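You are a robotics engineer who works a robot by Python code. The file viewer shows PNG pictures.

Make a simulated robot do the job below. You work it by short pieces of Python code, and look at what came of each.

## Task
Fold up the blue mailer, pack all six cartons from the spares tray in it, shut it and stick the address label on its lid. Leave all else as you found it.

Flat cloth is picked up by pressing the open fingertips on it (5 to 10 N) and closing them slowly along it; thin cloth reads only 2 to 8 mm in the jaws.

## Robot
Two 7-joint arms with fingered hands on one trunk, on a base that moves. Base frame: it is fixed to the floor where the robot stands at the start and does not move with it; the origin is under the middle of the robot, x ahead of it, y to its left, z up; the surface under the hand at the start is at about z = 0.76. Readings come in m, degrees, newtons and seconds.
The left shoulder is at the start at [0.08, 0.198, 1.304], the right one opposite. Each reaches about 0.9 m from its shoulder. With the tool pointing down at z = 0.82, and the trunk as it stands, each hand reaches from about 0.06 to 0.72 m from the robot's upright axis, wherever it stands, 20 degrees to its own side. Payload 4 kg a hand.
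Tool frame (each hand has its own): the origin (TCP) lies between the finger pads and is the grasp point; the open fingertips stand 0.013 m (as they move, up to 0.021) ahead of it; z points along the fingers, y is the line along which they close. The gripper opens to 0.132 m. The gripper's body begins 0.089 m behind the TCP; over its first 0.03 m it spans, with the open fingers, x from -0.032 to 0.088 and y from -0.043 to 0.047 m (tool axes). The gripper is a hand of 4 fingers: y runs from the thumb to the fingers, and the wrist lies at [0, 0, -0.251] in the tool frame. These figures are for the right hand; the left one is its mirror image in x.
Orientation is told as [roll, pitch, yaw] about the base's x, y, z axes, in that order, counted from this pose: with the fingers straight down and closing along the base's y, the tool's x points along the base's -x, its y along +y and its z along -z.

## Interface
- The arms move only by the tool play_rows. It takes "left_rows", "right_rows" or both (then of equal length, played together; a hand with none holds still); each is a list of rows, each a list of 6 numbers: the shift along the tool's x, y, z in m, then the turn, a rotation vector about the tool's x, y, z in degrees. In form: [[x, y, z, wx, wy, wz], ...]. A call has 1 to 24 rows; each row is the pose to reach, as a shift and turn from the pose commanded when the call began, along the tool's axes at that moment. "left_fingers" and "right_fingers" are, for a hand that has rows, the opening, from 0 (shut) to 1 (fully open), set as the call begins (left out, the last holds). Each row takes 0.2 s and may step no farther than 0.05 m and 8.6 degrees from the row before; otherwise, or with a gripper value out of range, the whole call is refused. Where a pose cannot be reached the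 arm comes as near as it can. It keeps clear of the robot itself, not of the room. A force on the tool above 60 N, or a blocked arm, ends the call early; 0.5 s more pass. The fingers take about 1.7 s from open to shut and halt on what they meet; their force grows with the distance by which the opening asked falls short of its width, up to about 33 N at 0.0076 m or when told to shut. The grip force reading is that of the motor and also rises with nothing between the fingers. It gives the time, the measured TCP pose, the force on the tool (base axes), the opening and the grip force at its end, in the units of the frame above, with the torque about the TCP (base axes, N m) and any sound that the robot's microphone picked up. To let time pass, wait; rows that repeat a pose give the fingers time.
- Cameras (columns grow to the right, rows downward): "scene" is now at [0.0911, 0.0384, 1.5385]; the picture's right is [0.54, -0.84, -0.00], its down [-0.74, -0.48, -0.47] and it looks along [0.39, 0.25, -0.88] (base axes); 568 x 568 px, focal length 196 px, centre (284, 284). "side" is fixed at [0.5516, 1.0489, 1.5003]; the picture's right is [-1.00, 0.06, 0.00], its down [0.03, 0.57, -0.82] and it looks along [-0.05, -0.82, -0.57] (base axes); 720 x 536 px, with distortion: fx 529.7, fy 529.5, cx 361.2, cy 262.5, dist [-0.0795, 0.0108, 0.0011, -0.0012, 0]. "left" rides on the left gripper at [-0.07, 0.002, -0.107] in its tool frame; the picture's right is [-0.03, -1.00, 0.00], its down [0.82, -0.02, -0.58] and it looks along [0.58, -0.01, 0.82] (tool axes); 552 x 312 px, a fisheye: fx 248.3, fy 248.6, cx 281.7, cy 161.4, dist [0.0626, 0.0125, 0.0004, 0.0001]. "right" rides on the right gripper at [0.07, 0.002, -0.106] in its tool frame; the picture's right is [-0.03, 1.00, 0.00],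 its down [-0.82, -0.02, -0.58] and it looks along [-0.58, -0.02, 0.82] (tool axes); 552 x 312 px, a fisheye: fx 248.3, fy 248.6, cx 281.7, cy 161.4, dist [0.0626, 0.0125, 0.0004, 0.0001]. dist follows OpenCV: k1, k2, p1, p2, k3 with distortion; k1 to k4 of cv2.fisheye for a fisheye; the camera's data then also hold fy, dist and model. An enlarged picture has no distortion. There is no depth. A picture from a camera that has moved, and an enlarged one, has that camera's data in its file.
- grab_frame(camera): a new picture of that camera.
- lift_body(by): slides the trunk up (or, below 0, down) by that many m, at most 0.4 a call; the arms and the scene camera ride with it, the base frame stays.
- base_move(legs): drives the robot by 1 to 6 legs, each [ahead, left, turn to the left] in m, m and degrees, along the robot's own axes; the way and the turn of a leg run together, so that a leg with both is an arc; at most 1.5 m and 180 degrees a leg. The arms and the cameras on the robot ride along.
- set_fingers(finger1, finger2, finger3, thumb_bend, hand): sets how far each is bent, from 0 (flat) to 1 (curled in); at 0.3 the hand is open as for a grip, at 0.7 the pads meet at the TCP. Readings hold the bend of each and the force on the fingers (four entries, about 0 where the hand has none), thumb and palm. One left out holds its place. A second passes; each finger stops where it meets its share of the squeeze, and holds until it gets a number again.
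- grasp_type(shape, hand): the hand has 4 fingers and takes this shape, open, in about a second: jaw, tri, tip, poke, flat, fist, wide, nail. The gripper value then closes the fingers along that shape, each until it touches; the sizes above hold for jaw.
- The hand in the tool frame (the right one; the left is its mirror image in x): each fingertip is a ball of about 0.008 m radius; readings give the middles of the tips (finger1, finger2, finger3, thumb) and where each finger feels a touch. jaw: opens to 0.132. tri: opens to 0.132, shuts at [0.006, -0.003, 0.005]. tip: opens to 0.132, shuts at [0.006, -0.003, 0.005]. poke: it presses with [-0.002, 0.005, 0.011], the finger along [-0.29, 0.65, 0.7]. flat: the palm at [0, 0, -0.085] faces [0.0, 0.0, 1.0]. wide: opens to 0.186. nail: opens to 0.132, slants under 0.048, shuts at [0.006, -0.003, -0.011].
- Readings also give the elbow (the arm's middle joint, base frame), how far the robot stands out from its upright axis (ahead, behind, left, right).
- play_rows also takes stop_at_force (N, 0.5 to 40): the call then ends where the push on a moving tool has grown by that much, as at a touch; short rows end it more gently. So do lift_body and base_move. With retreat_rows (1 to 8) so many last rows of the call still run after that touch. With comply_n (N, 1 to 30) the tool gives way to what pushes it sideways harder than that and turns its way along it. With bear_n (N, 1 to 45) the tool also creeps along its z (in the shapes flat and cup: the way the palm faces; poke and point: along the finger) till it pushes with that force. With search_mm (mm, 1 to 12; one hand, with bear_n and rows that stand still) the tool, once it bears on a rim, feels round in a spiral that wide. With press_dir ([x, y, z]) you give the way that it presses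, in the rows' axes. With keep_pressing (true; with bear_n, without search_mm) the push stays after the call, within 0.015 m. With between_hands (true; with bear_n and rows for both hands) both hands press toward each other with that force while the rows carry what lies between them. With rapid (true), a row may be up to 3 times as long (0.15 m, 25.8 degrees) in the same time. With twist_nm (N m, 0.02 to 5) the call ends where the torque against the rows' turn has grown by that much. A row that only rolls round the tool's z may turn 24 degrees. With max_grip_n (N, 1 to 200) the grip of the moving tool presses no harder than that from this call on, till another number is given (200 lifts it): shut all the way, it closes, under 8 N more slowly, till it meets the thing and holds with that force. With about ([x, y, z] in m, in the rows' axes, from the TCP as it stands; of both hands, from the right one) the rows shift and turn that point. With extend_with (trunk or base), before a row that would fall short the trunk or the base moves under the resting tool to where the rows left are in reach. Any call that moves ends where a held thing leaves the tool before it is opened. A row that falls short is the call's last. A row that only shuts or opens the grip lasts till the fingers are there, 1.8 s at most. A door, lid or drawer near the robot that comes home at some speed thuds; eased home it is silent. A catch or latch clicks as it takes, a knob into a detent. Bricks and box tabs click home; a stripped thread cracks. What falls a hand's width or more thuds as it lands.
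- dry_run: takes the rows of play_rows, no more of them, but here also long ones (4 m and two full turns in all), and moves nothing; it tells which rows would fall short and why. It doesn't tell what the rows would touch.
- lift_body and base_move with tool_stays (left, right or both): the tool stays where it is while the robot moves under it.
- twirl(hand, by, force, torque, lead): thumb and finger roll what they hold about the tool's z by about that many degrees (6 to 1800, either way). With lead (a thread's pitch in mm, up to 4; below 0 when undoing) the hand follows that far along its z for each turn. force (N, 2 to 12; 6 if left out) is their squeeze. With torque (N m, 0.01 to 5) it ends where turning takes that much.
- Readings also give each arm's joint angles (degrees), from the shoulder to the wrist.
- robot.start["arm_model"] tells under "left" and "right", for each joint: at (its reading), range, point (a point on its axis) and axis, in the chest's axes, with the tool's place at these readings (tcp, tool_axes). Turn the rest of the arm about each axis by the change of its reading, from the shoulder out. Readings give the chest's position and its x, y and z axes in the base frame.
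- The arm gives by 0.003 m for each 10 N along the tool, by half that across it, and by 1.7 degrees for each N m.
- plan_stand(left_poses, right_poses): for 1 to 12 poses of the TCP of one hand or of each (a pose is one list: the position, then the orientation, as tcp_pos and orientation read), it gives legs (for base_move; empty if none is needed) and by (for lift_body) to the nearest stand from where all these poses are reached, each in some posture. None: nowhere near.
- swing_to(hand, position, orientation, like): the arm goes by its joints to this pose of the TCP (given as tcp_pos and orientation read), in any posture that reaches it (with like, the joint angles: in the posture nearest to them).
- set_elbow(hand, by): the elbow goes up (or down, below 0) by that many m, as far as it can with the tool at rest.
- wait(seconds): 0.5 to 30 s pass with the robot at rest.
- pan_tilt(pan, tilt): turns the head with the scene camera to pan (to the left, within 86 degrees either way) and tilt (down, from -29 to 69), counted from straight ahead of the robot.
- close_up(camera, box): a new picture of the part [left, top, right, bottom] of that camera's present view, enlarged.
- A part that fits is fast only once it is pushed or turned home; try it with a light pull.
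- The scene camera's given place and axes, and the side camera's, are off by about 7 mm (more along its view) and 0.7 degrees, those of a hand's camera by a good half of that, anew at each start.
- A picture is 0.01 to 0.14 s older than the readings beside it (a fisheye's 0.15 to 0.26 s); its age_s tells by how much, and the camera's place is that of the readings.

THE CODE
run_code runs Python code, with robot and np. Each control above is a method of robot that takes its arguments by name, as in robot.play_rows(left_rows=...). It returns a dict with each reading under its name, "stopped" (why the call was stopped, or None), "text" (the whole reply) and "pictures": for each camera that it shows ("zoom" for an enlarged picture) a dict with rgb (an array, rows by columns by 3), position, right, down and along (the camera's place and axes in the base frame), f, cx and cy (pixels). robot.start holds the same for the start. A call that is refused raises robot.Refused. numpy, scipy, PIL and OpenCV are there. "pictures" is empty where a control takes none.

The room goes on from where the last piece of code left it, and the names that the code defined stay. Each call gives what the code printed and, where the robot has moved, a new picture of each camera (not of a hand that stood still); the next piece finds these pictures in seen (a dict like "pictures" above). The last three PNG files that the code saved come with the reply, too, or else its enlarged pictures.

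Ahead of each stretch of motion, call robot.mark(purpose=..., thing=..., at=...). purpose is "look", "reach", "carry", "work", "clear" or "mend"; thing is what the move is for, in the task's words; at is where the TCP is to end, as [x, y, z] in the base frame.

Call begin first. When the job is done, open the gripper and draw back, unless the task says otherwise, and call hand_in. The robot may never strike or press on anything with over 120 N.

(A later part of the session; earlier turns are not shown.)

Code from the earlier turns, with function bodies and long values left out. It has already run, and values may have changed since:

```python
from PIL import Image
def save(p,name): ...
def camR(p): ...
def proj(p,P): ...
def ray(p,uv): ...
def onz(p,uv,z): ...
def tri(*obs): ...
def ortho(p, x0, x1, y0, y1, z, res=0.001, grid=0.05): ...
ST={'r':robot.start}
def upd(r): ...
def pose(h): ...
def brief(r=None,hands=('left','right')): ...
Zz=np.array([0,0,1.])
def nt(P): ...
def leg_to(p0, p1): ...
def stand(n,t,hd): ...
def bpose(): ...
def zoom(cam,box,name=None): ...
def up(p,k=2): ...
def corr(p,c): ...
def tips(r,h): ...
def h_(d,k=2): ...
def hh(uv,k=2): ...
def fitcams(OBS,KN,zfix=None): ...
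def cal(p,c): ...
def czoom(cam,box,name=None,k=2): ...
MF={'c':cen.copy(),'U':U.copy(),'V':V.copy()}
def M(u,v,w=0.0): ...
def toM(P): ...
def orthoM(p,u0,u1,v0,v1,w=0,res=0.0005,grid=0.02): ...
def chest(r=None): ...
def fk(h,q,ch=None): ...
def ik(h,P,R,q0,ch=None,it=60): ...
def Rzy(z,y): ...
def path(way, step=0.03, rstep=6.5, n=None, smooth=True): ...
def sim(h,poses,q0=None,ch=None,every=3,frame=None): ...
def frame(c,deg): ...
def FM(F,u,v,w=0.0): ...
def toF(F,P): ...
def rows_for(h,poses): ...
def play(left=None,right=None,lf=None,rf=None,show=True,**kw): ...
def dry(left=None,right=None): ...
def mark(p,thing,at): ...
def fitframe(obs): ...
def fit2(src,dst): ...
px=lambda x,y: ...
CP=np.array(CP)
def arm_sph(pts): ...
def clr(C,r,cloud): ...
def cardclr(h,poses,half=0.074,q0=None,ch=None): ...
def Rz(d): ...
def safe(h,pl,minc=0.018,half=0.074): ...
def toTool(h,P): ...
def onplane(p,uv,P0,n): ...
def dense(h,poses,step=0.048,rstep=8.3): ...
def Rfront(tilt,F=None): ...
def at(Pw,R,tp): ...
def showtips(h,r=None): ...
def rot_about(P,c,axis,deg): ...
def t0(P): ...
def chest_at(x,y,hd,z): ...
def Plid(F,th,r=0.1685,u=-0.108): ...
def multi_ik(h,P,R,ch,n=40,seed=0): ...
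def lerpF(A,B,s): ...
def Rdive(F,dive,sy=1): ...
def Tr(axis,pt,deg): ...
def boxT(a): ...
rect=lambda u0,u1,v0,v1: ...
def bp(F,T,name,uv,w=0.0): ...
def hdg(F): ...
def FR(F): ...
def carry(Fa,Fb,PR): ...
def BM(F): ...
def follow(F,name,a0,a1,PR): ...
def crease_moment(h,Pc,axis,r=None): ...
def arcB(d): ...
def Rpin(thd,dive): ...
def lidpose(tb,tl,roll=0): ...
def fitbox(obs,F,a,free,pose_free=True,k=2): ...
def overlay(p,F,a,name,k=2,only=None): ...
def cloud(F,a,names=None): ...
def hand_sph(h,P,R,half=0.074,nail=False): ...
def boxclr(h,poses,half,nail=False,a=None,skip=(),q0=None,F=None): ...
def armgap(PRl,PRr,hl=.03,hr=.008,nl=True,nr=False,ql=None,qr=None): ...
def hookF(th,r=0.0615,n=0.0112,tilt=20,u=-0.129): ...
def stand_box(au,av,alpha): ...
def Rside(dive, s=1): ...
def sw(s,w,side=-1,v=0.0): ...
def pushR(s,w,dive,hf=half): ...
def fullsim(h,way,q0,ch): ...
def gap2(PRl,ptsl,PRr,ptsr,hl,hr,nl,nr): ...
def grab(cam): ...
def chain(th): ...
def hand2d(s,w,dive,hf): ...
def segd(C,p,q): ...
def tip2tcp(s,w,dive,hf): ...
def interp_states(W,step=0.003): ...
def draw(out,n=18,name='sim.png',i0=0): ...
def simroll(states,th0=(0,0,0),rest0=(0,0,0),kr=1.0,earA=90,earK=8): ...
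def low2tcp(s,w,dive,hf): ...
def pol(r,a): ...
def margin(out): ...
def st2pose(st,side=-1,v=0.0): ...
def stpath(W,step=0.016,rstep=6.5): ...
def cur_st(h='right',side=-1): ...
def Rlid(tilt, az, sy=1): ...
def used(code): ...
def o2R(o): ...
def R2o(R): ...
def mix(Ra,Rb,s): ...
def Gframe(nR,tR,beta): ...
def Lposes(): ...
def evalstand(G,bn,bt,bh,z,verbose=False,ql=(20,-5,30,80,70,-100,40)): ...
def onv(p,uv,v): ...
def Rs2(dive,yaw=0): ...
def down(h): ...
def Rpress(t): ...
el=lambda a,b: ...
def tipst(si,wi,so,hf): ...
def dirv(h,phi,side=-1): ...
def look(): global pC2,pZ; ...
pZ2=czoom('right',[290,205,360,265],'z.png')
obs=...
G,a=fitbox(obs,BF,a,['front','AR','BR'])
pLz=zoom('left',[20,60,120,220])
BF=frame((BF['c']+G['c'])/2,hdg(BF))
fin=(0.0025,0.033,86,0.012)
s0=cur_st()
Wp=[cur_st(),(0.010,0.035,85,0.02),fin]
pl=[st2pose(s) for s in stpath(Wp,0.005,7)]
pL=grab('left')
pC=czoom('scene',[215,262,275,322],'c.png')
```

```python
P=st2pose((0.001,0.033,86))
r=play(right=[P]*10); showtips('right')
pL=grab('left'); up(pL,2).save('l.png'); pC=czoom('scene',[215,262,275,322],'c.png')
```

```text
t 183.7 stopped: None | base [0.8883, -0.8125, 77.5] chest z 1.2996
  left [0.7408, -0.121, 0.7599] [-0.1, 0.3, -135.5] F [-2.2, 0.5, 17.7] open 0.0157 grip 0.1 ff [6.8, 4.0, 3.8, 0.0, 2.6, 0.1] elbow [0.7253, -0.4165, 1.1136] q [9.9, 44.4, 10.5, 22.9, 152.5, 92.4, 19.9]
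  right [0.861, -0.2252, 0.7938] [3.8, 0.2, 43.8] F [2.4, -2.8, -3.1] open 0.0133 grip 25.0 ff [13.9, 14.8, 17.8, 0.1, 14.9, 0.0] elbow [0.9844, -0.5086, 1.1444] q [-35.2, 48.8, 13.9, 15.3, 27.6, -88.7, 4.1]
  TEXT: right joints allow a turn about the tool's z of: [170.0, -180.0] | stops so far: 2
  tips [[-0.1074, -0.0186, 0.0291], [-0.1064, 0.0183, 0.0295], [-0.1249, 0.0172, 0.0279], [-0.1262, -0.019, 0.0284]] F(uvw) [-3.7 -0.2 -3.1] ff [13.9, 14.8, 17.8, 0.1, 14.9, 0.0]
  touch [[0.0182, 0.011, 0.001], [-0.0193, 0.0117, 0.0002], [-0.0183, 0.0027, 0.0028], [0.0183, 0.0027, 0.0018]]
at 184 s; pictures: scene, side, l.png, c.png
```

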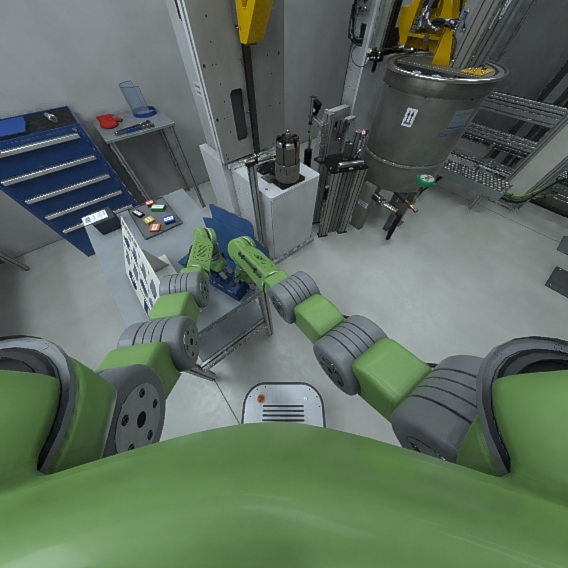

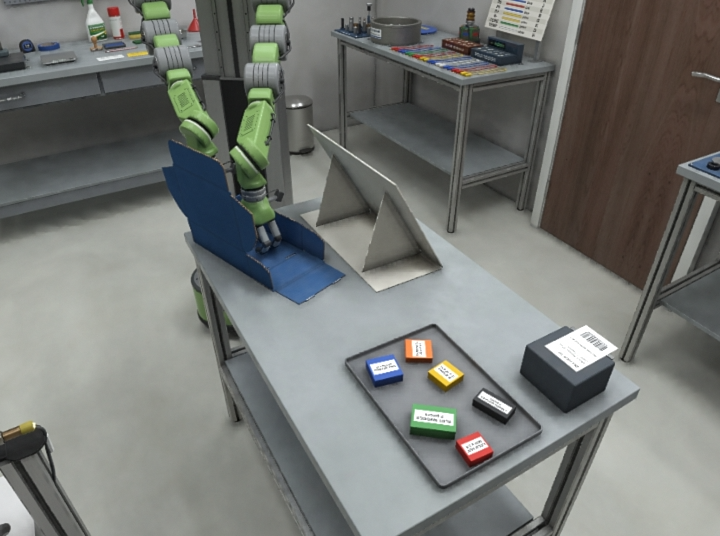

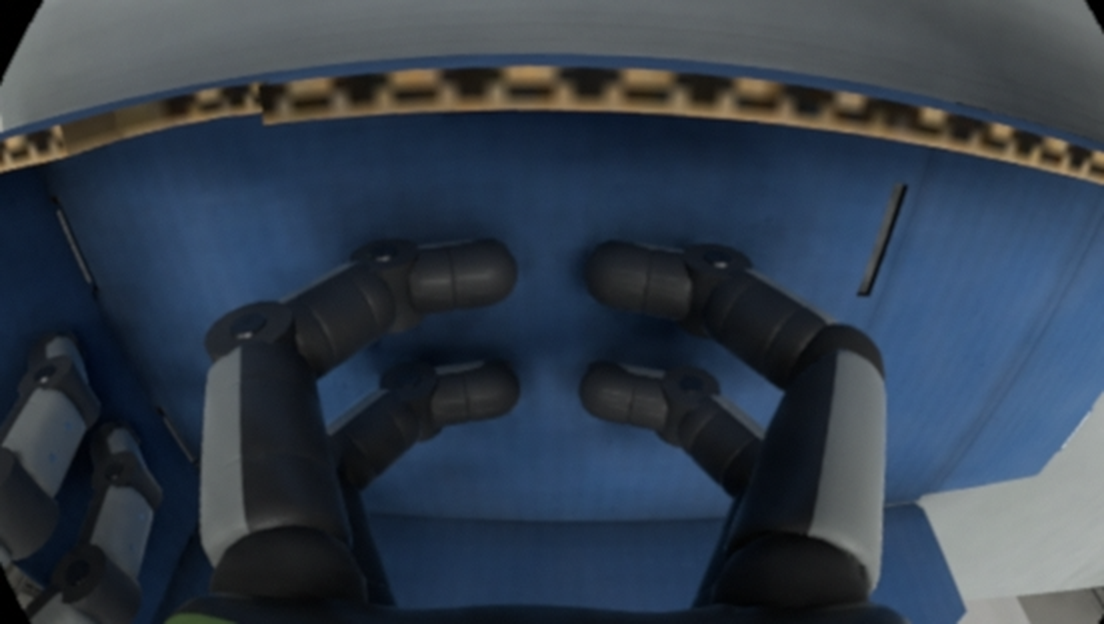

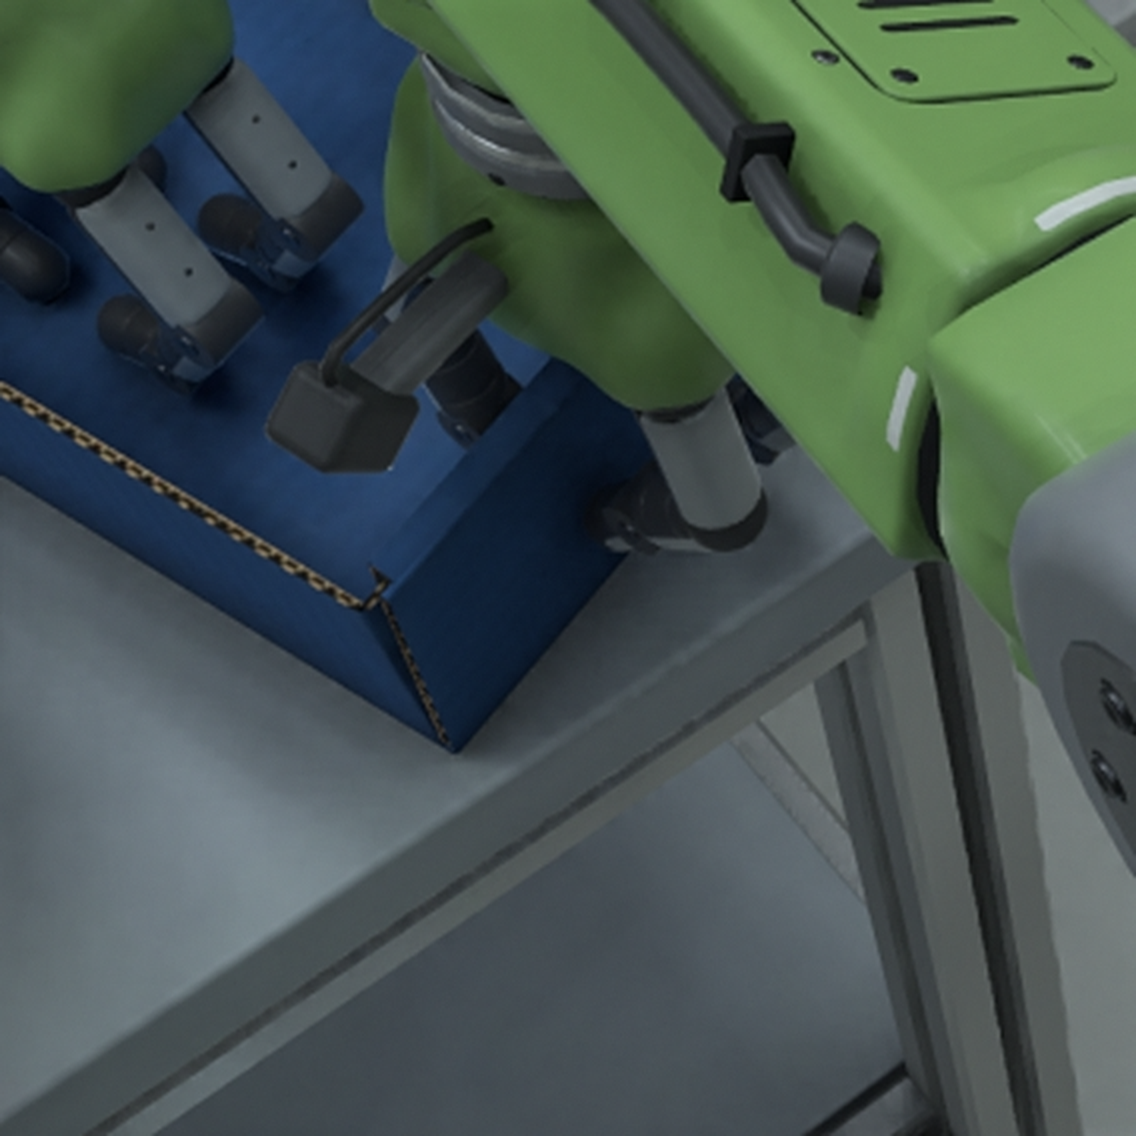

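```python
print([k for k in r.keys()])
pLz=zoom('left',[10,85,80,155]); up(pLz,2).save('l.png')
pLz2=zoom('left',[55,180,125,250]); up(pLz2,2).save('l2.png')
pZ=czoom('right',[240,0,360,120],'z.png')
```

```text
['stopped', 'text', 'time_s', 'left_tcp_pos', 'left_orientation', 'left_wrist_force', 'left_mean force', 'left_still pressing with', 'left_ft_torque', 'left_opening', 'left_grasp_force', 'left_shape', 'left_bend', 'left_finger forces', 'left_fingertips', 'left_touch', 'left_joint angles', 'left_elbow', 'right_tcp_pos', 'right_orientation', 'right_wrist_force', 'right_mean force', 'right_ft_torque', 'right_opening', 'right_grasp_force', 'right_shape', 'right_bend', 'right_finger forces', 'right_fingertips', 'right_touch', 'right_joint angles', 'right_elbow', "right joints allow a turn about the tool's z of", 'trunk travel left (down, up)', 'robot x, y, heading', 'stands out', 'chest position', 'chest axes', 'head pan, tilt', 'stops so far', 'pictures']
at 184 s; pictures: l.png, l2.png, z.png
```

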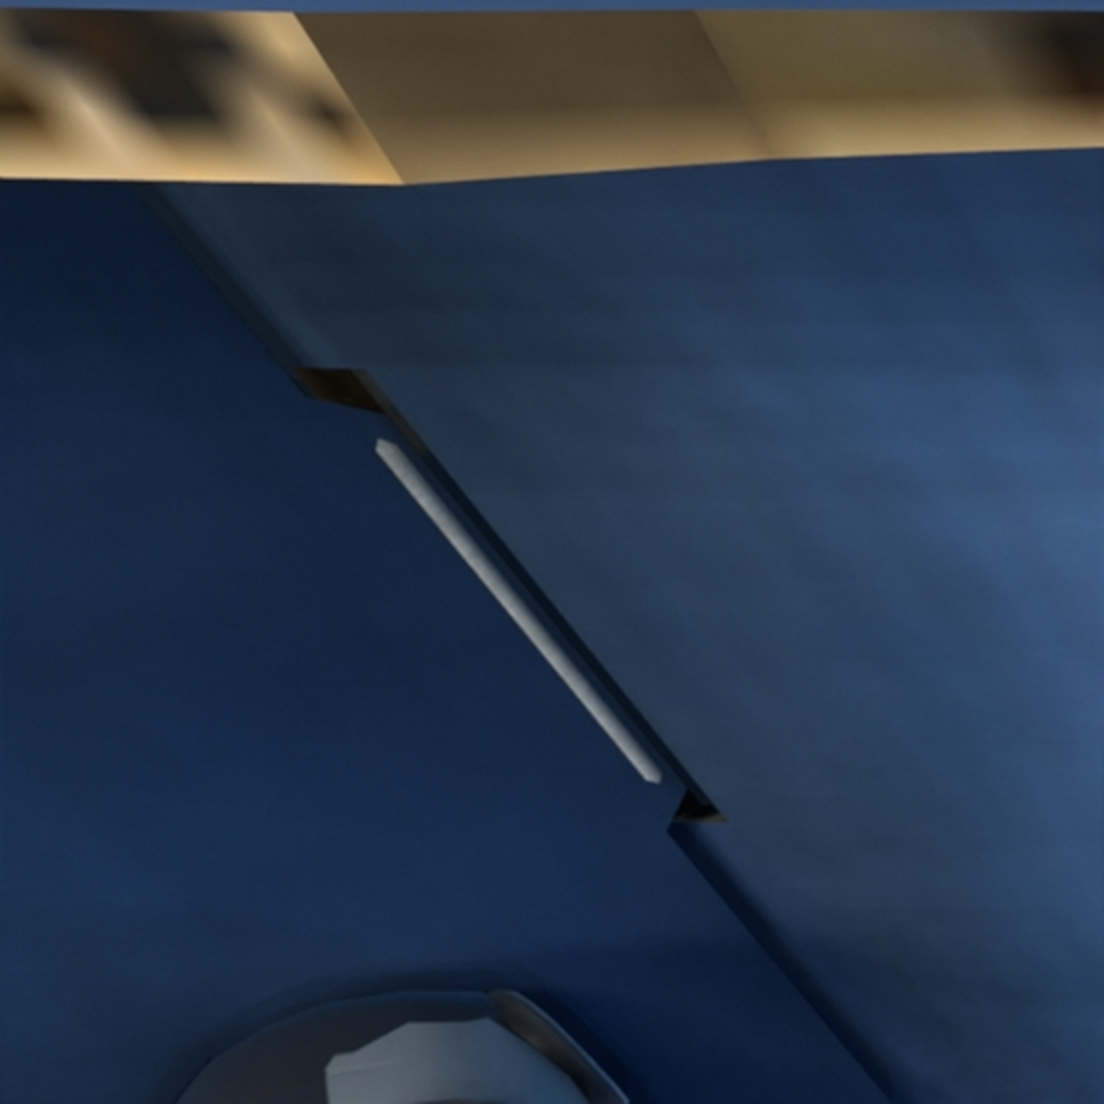

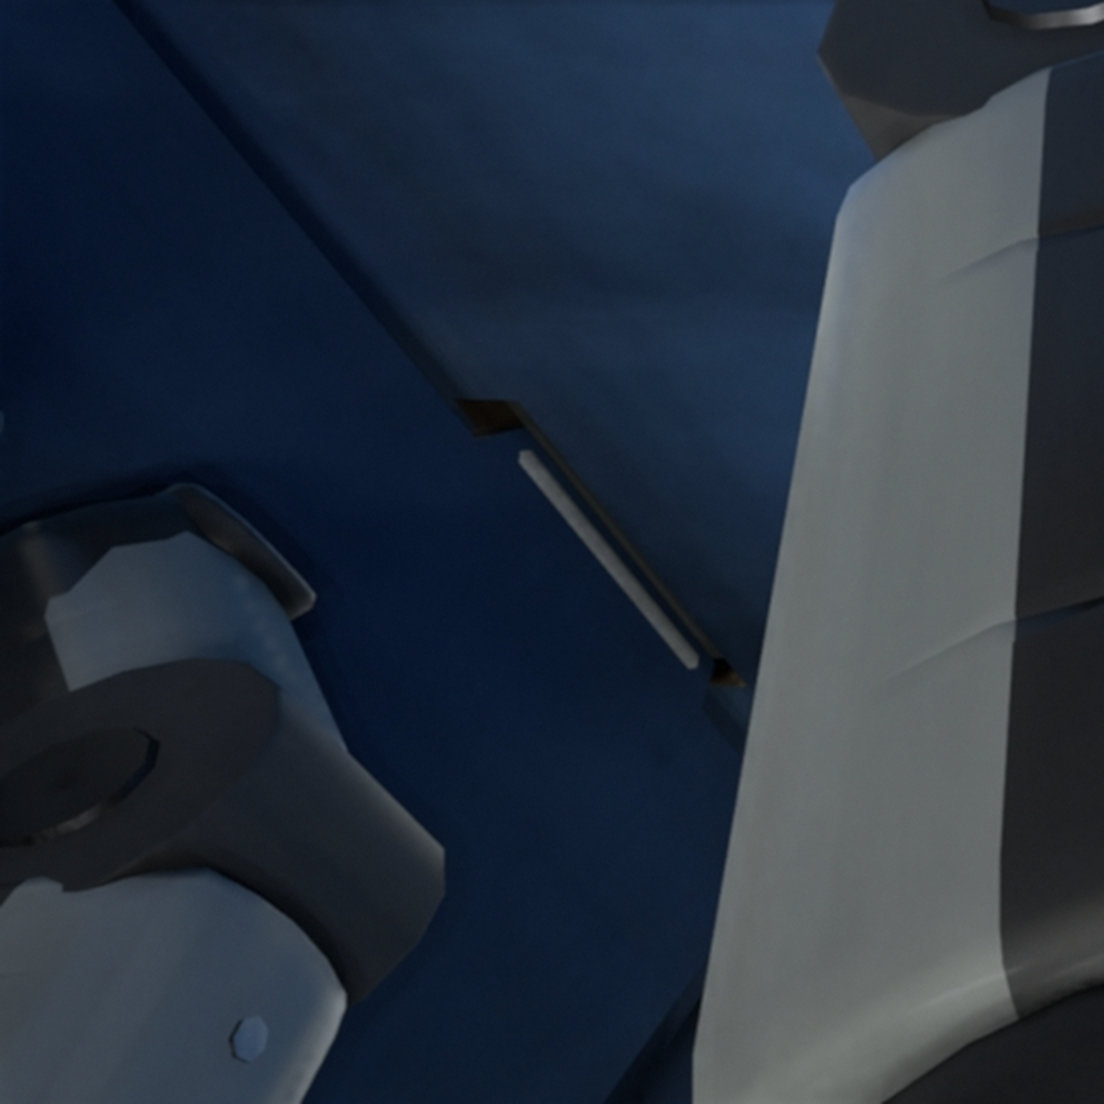

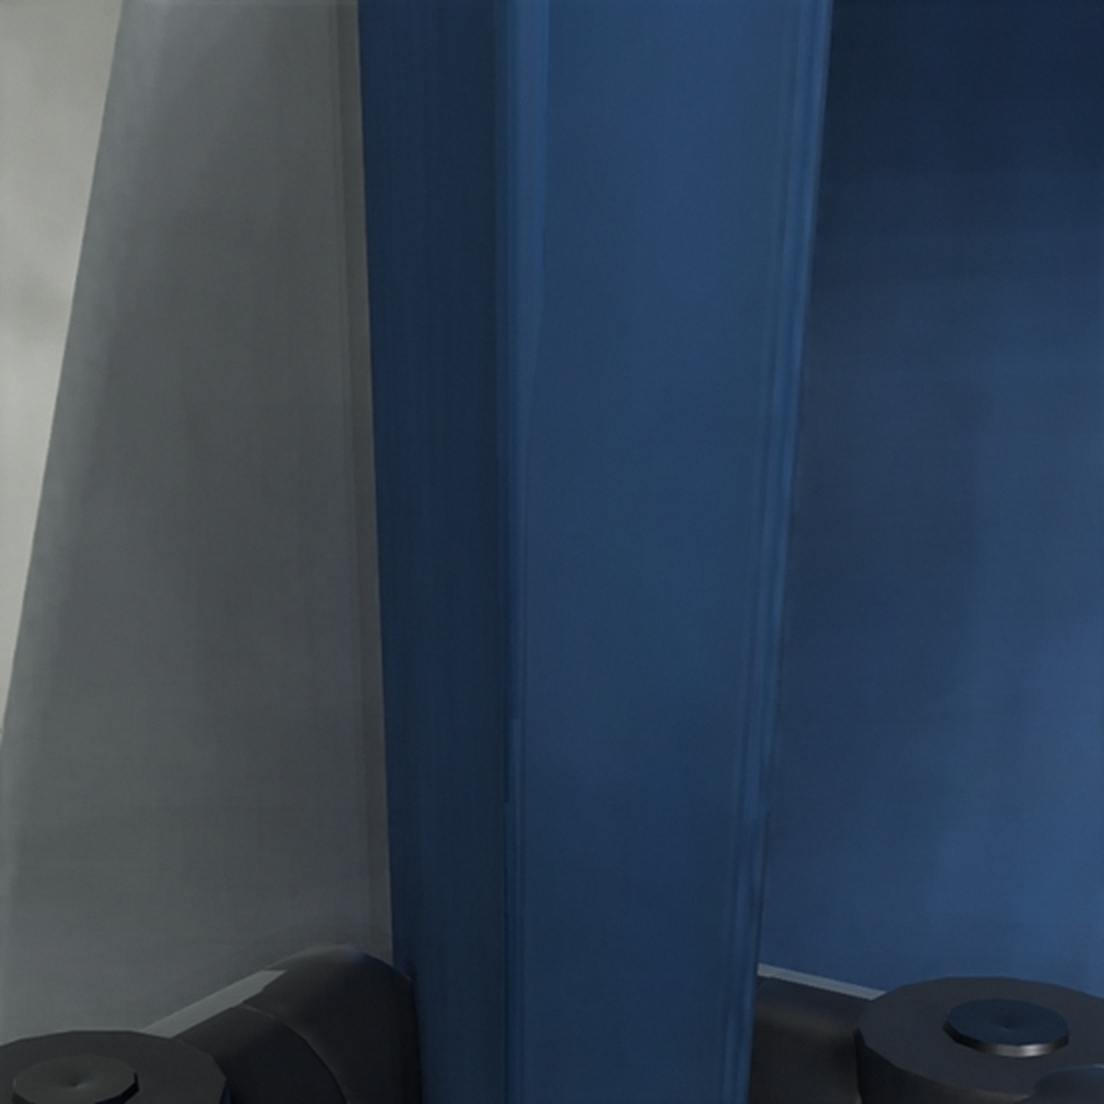

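```python
P0,Rr=pose('right')
pl=[(P0-Zz*0.003*k,Rr) for k in (1,2,3,4)]
mark('work','blue mailer, tabs of right wall',pl[-1][0])
r=play(right=pl+[pl[-1]]*2,max_grip_n=200); showtips('right')
pLz=zoom('left',[10,85,80,155]); up(pLz,2).save('l.png')
pLz2=zoom('left',[55,180,125,250]); up(pLz2,2).save('l2.png')
```

```text
t 185.4 stopped: None | base [0.8883, -0.8125, 77.5] chest z 1.2988
  left [0.741, -0.1213, 0.76] [-0.4, 0.4, -135.5] F [-0.6, 3.4, 19.0] open 0.0145 grip 0.1 ff [8.4, 4.1, 3.8, 0.1, 2.2, 0.2] elbow [0.7281, -0.4086, 1.1179] q [10.0, 46.9, 7.8, 21.7, 153.2, 90.5, 20.6]
  right [0.8627, -0.2244, 0.7912] [4.2, 0.2, 44.2] F [3.9, -10.7, 12.6] open 0.0136 grip 32.3 ff [23.6, 23.7, 28.9, 0.0, 29.4, 0.0] elbow [0.9836, -0.4996, 1.1489] q [-35.0, 52.2, 9.2, 14.9, 26.9, -86.3, 2.7]
  TEXT: right joints allow a turn about the tool's z of: [170.0, -170.0] | stops so far: 2
  tips [[-0.1079, -0.0168, 0.028], [-0.1073, 0.0186, 0.0281], [-0.1253, 0.019, 0.0253], [-0.127, -0.0168, 0.026]] F(uvw) [-10.4  -4.6  12.6] ff [23.6, 23.7, 28.9, 0.0, 29.4, 0.0]
  touch [[0.0179, 0.011, 0.0012], [-0.0179, 0.0118, 0.001], [-0.0182, 0.0021, 0.0022], [0.0179, 0.0025, 0.0025]]
at 185 s; pictures: scene, side, l.png, l2.png
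```

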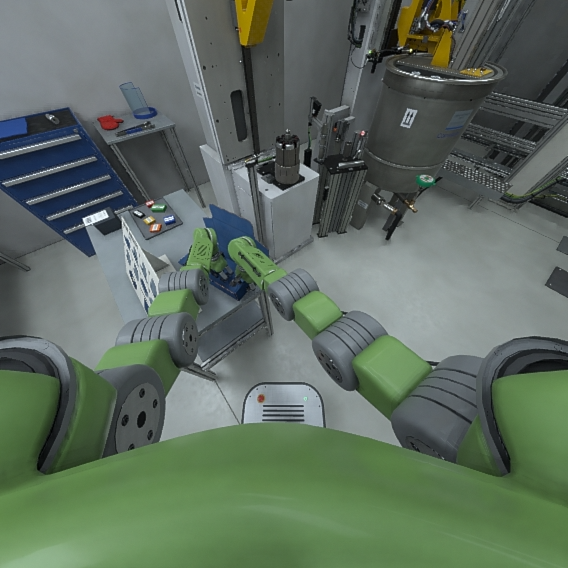

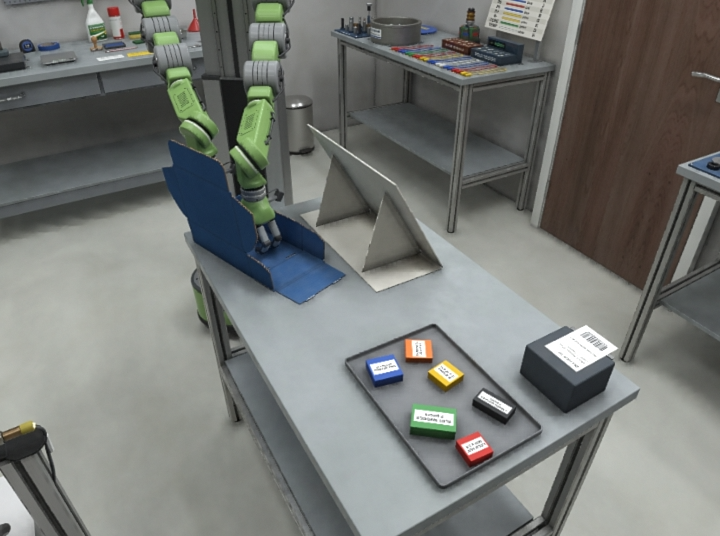

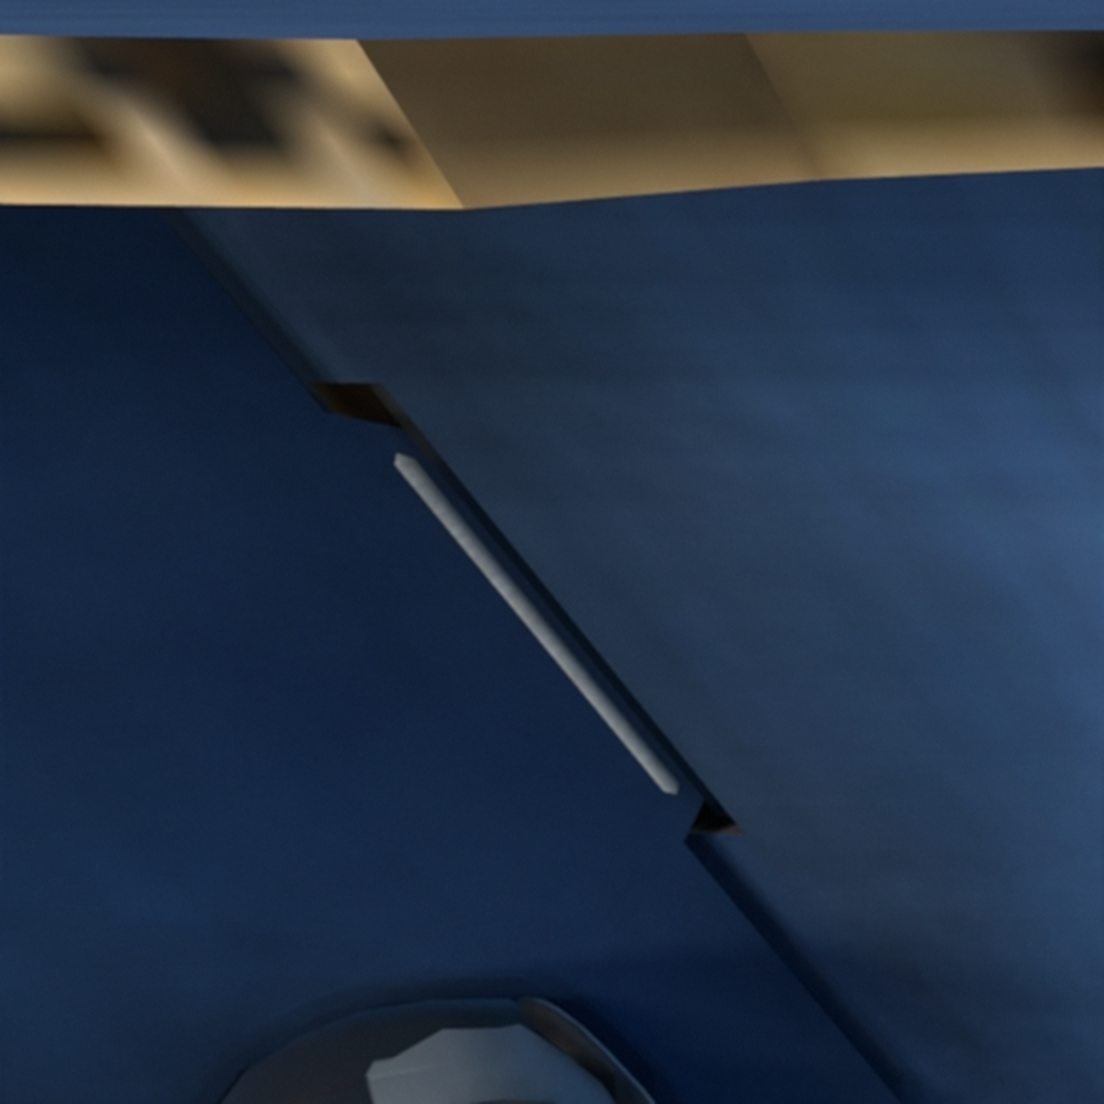

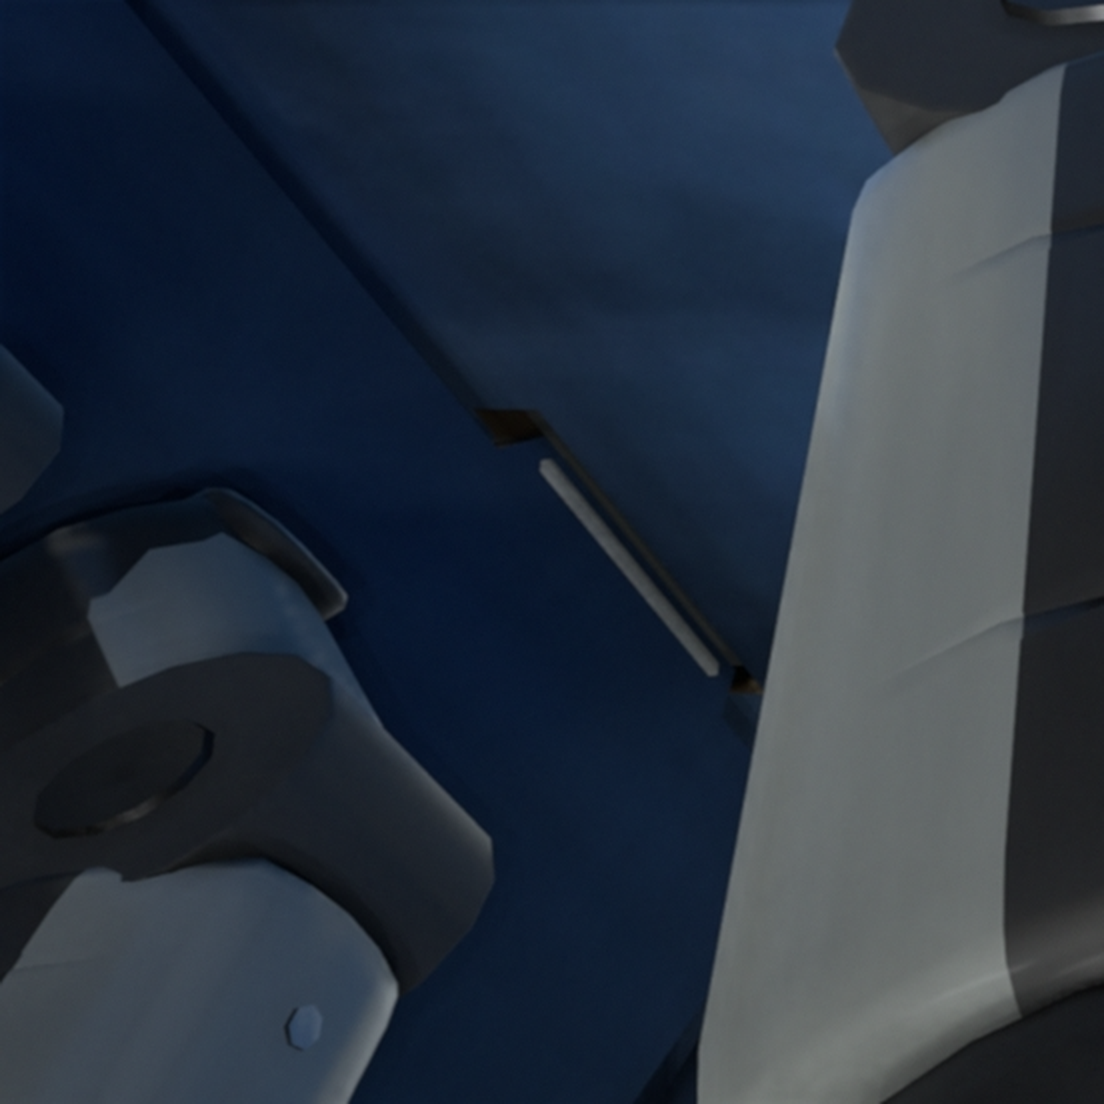

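```python
PR=pose('right'); qR=ST['r']['right_joint angles']; qL=ST['r']['left_joint angles']
print(np.round(toM(PR[0]),4), np.round(np.array([MF['U'],MF['V'],Zz])@pose('left')[1],2))
```

```text
[-0.1241  0.001   0.0277] [[ 0.01 -1.    0.01]
 [ 1.    0.01  0.01]
 [ 0.01 -0.01 -1.  ]]
at 185 s; pictures: none, as the robot has not moved
```

```python
pS=czoom('side',[165,120,345,310],'s.png'); pC=czoom('scene',[215,262,275,322],'c.png')
CR_,rR_=hand_sph('right',*PR,0.010)
# shift fingers by the measured asymmetry
pr_=fk('right',qR)[2]; Ca,ra=arm_sph(pr_); CR_=np.r_[CR_,Ca]; rR_=np.r_[rR_,ra]
def evalL(P,R,half,nail=False):
    C,r_=hand_sph('left',P,R,half,nail); q,e=ik('left',P,R,qL); p_=fk('left',q)[2]; Ca,ra=arm_sph(p_)
    C2=np.r_[C,Ca]; r2=np.r_[r_,ra]
    g=(np.linalg.norm(C2[:,None]-CR_[None],axis=2)-r2[:,None]-rR_[None]).min()
    return 'gap %.3f card %.3f err %.3f'%(g,clr(C2,r2,CP),e),np.round(q).astype(int)
for half in (0.074,0.05,0.03):
  for dive in (90,75,60,45):
    R=Rzy(-np.cos(np.radians(dive))*MF['U']-np.sin(np.radians(dive))*Zz,-np.sin(np.radians(dive))*MF['U']+np.cos(np.radians(dive))*Zz)
    for sy in (1,-1):
        P=M(-0.115,-0.058,0.086)-R@np.array([0,sy*half,0.005])
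        if sy==-1 and dive>60: continue
        print('pair',half,dive,sy,np.round(toM(P),3),*evalL(P,R,half))
```

```text
pair 0.074 90 1 [-0.041 -0.058  0.091] gap -0.003 card 0.111 err 0.000 [  7   8  52  42 135 127   5]
pair 0.074 75 1 [-0.042 -0.058  0.072] gap 0.001 card 0.081 err 0.000 [ 12  22  42  28 145 129   0]
pair 0.074 60 1 [-0.048 -0.058  0.053] gap 0.004 card 0.061 err 0.000 [ 16  47  17  11 157 122  -3]
pair 0.074 60 -1 [-0.177 -0.058  0.127] gap -0.027 card 0.126 err 0.000 [  6   3  65  29 139 155  -8]
pair 0.074 45 1 [-0.059 -0.058  0.037] gap 0.004 card 0.045 err 0.034 [ 19  69 -17  12 164 120  -5]
pair 0.074 45 -1 [-0.164 -0.058  0.142] gap -0.009 card 0.094 err 0.000 [ 12  20  58   9 145 159 -17]
pair 0.05 90 1 [-0.065 -0.058  0.091] gap -0.007 card 0.120 err 0.000 [  5   3  54  45 134 129   6]
pair 0.05 75 1 [-0.065 -0.058  0.078] gap -0.003 card 0.092 err 0.000 [ 10  16  47  31 142 133  -1]
pair 0.05 60 1 [-0.069 -0.058  0.065] gap -0.001 card 0.066 err 0.000 [ 15  35  31  16 153 131  -5]
pair 0.05 60 -1 [-0.156 -0.058  0.115] gap -0.011 card 0.112 err 0.000 [  8   8  60  27 141 151  -8]
pair 0.05 45 1 [-0.076 -0.058  0.054] gap 0.005 card 0.044 err 0.020 [ 18  61 -11  20 159 132 -10]
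pair 0.05 45 -1 [-0.147 -0.058  0.125] gap -0.001 card 0.082 err 0.000 [ 13  25  49   8 148 153 -15]
pair 0.03 90 1 [-0.085 -0.058  0.091] gap -0.019 card 0.130 err 0.000 [  3   0  56  47 133 130   7]
pair 0.03 75 1 [-0.085 -0.058  0.083] gap -0.009 card 0.103 err 0.000 [  9  12  51  34 141 135  -1]
pair 0.03 60 1 [-0.087 -0.058  0.075] gap -0.003 card 0.072 err 0.000 [ 13  28  39  19 150 136  -6]
pair 0.03 60 -1 [-0.138 -0.058  0.105] gap -0.003 card 0.101 err 0.000 [  9  12  55  25 143 148  -8]
pair 0.03 45 1 [-0.09  -0.058  0.068] gap -0.001 card 0.051 err 0.005 [ 17  60 -10  22 157 137 -11]
pair 0.03 45 -1 [-0.133 -0.058  0.111] gap -0.009 card 0.074 err 0.000 [ 14  31  41   7 151 148 -14]
at 185 s; pictures: s.png, c.png
```

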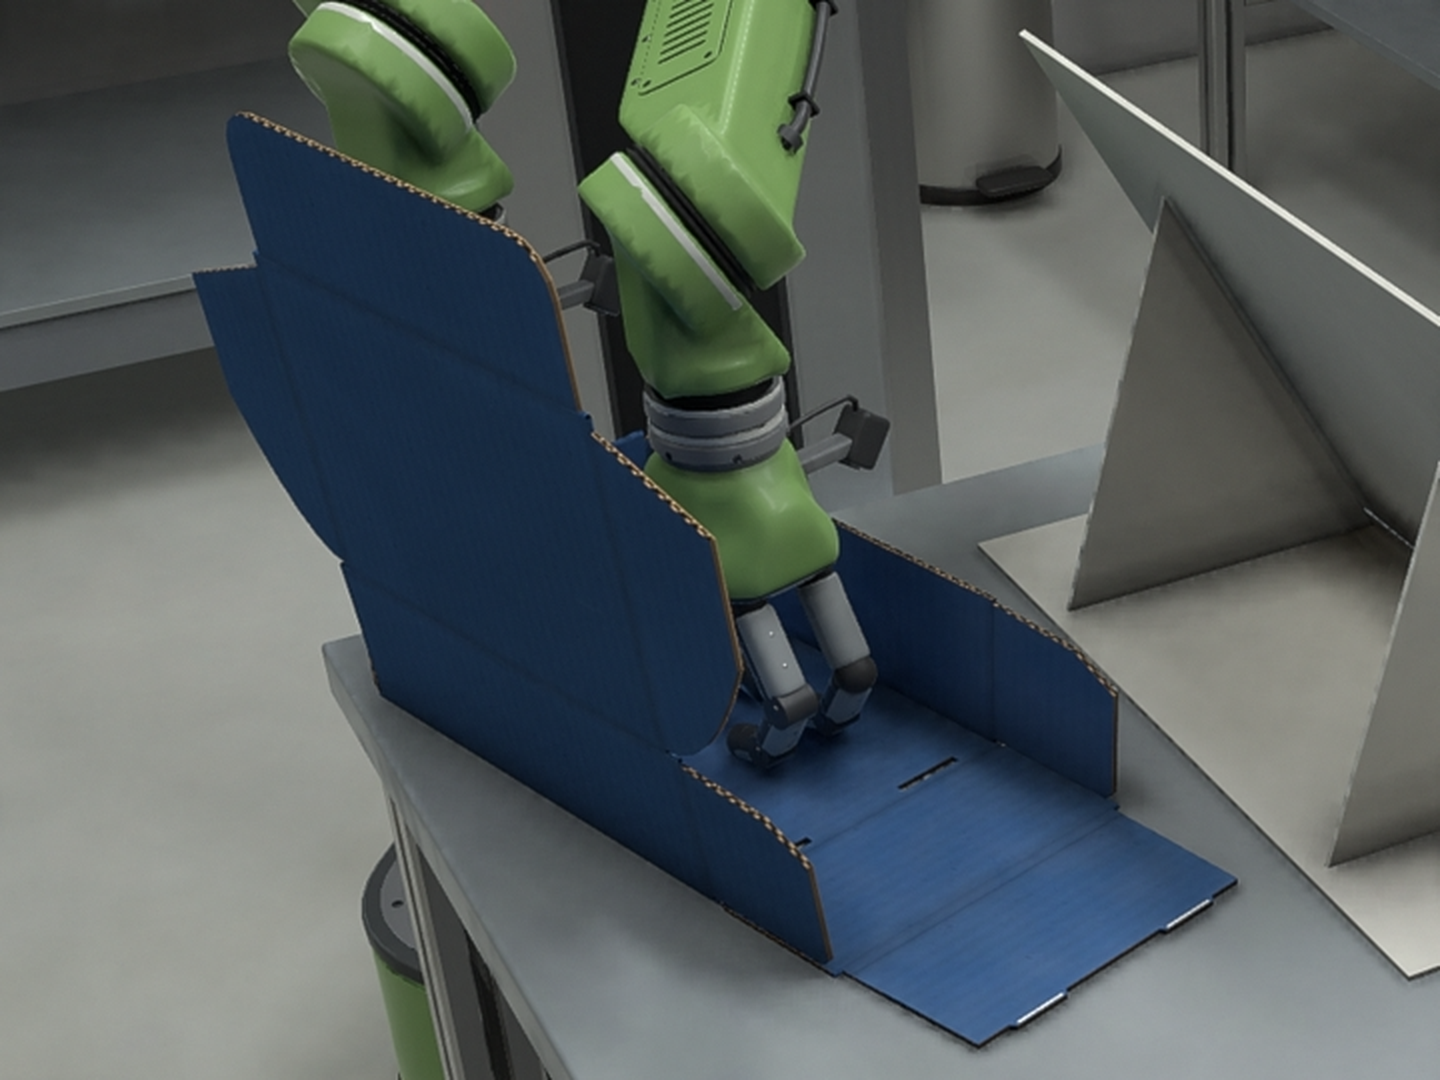

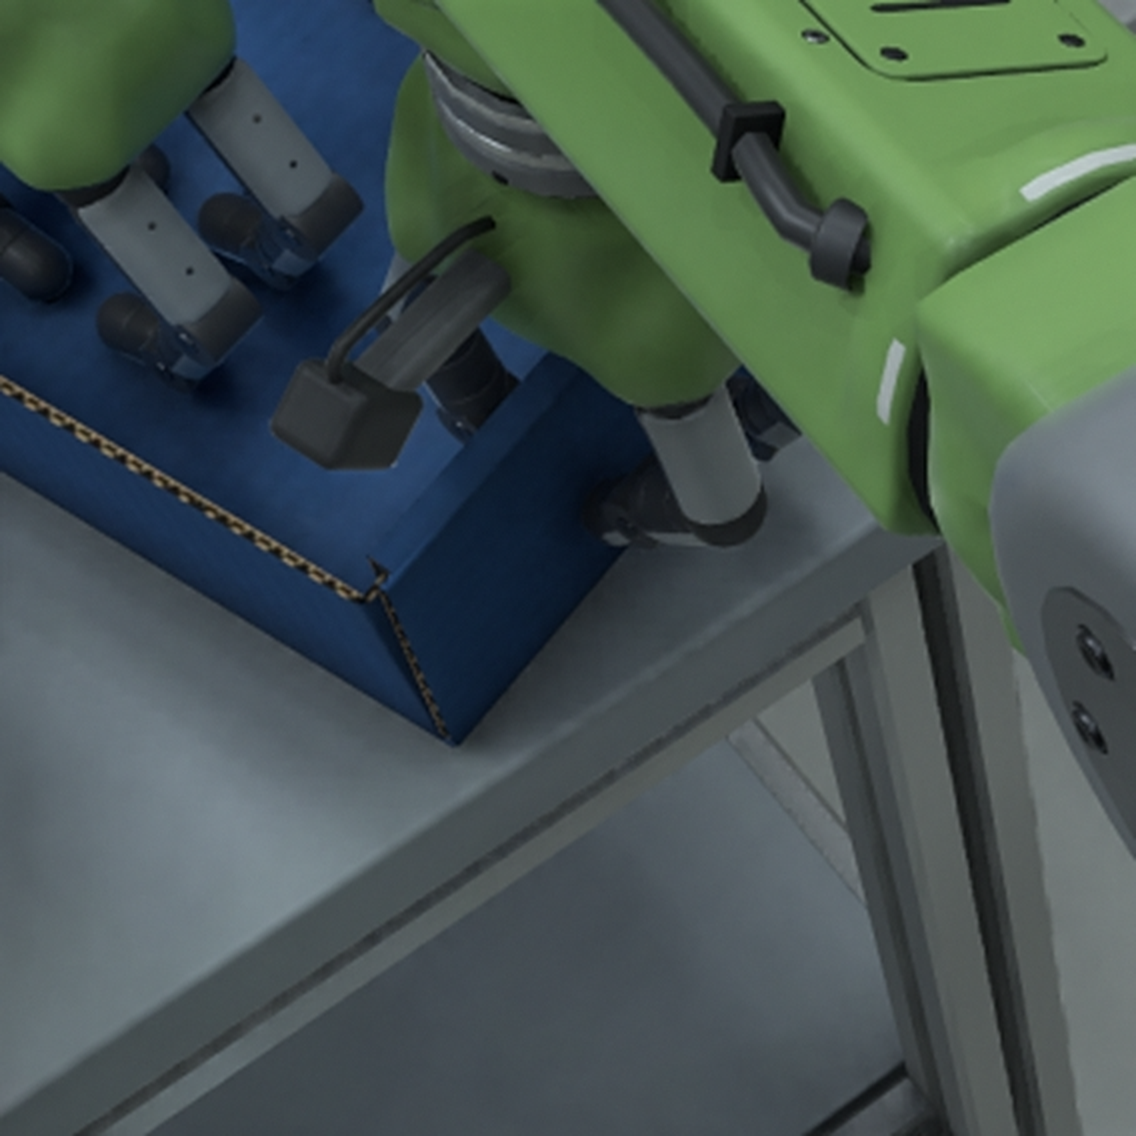

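```python
pLz=zoom('left',[22,92,58,150]); 
im=up(pLz,2); im=Image.fromarray(np.clip((np.array(im)/255.)**0.6*300,0,255).astype(np.uint8)); im.save('l.png')
pLz2=zoom('left',[72,195,108,240]); 
im=up(pLz2,2); im=Image.fromarray(np.clip((np.array(im)/255.)**0.6*300,0,255).astype(np.uint8)); im.save('l2.png')
pLz3=zoom('left',[415,88,465,152]); 
im=up(pLz3,2); im=Image.fromarray(np.clip((np.array(im)/255.)**0.6*300,0,255).astype(np.uint8)); im.save('l3.png')
print(toM(pLz['position']))
```

```text
[ 0.03370161 -0.08821873  0.1025    ]
at 185 s; pictures: l.png, l2.png, l3.png
```

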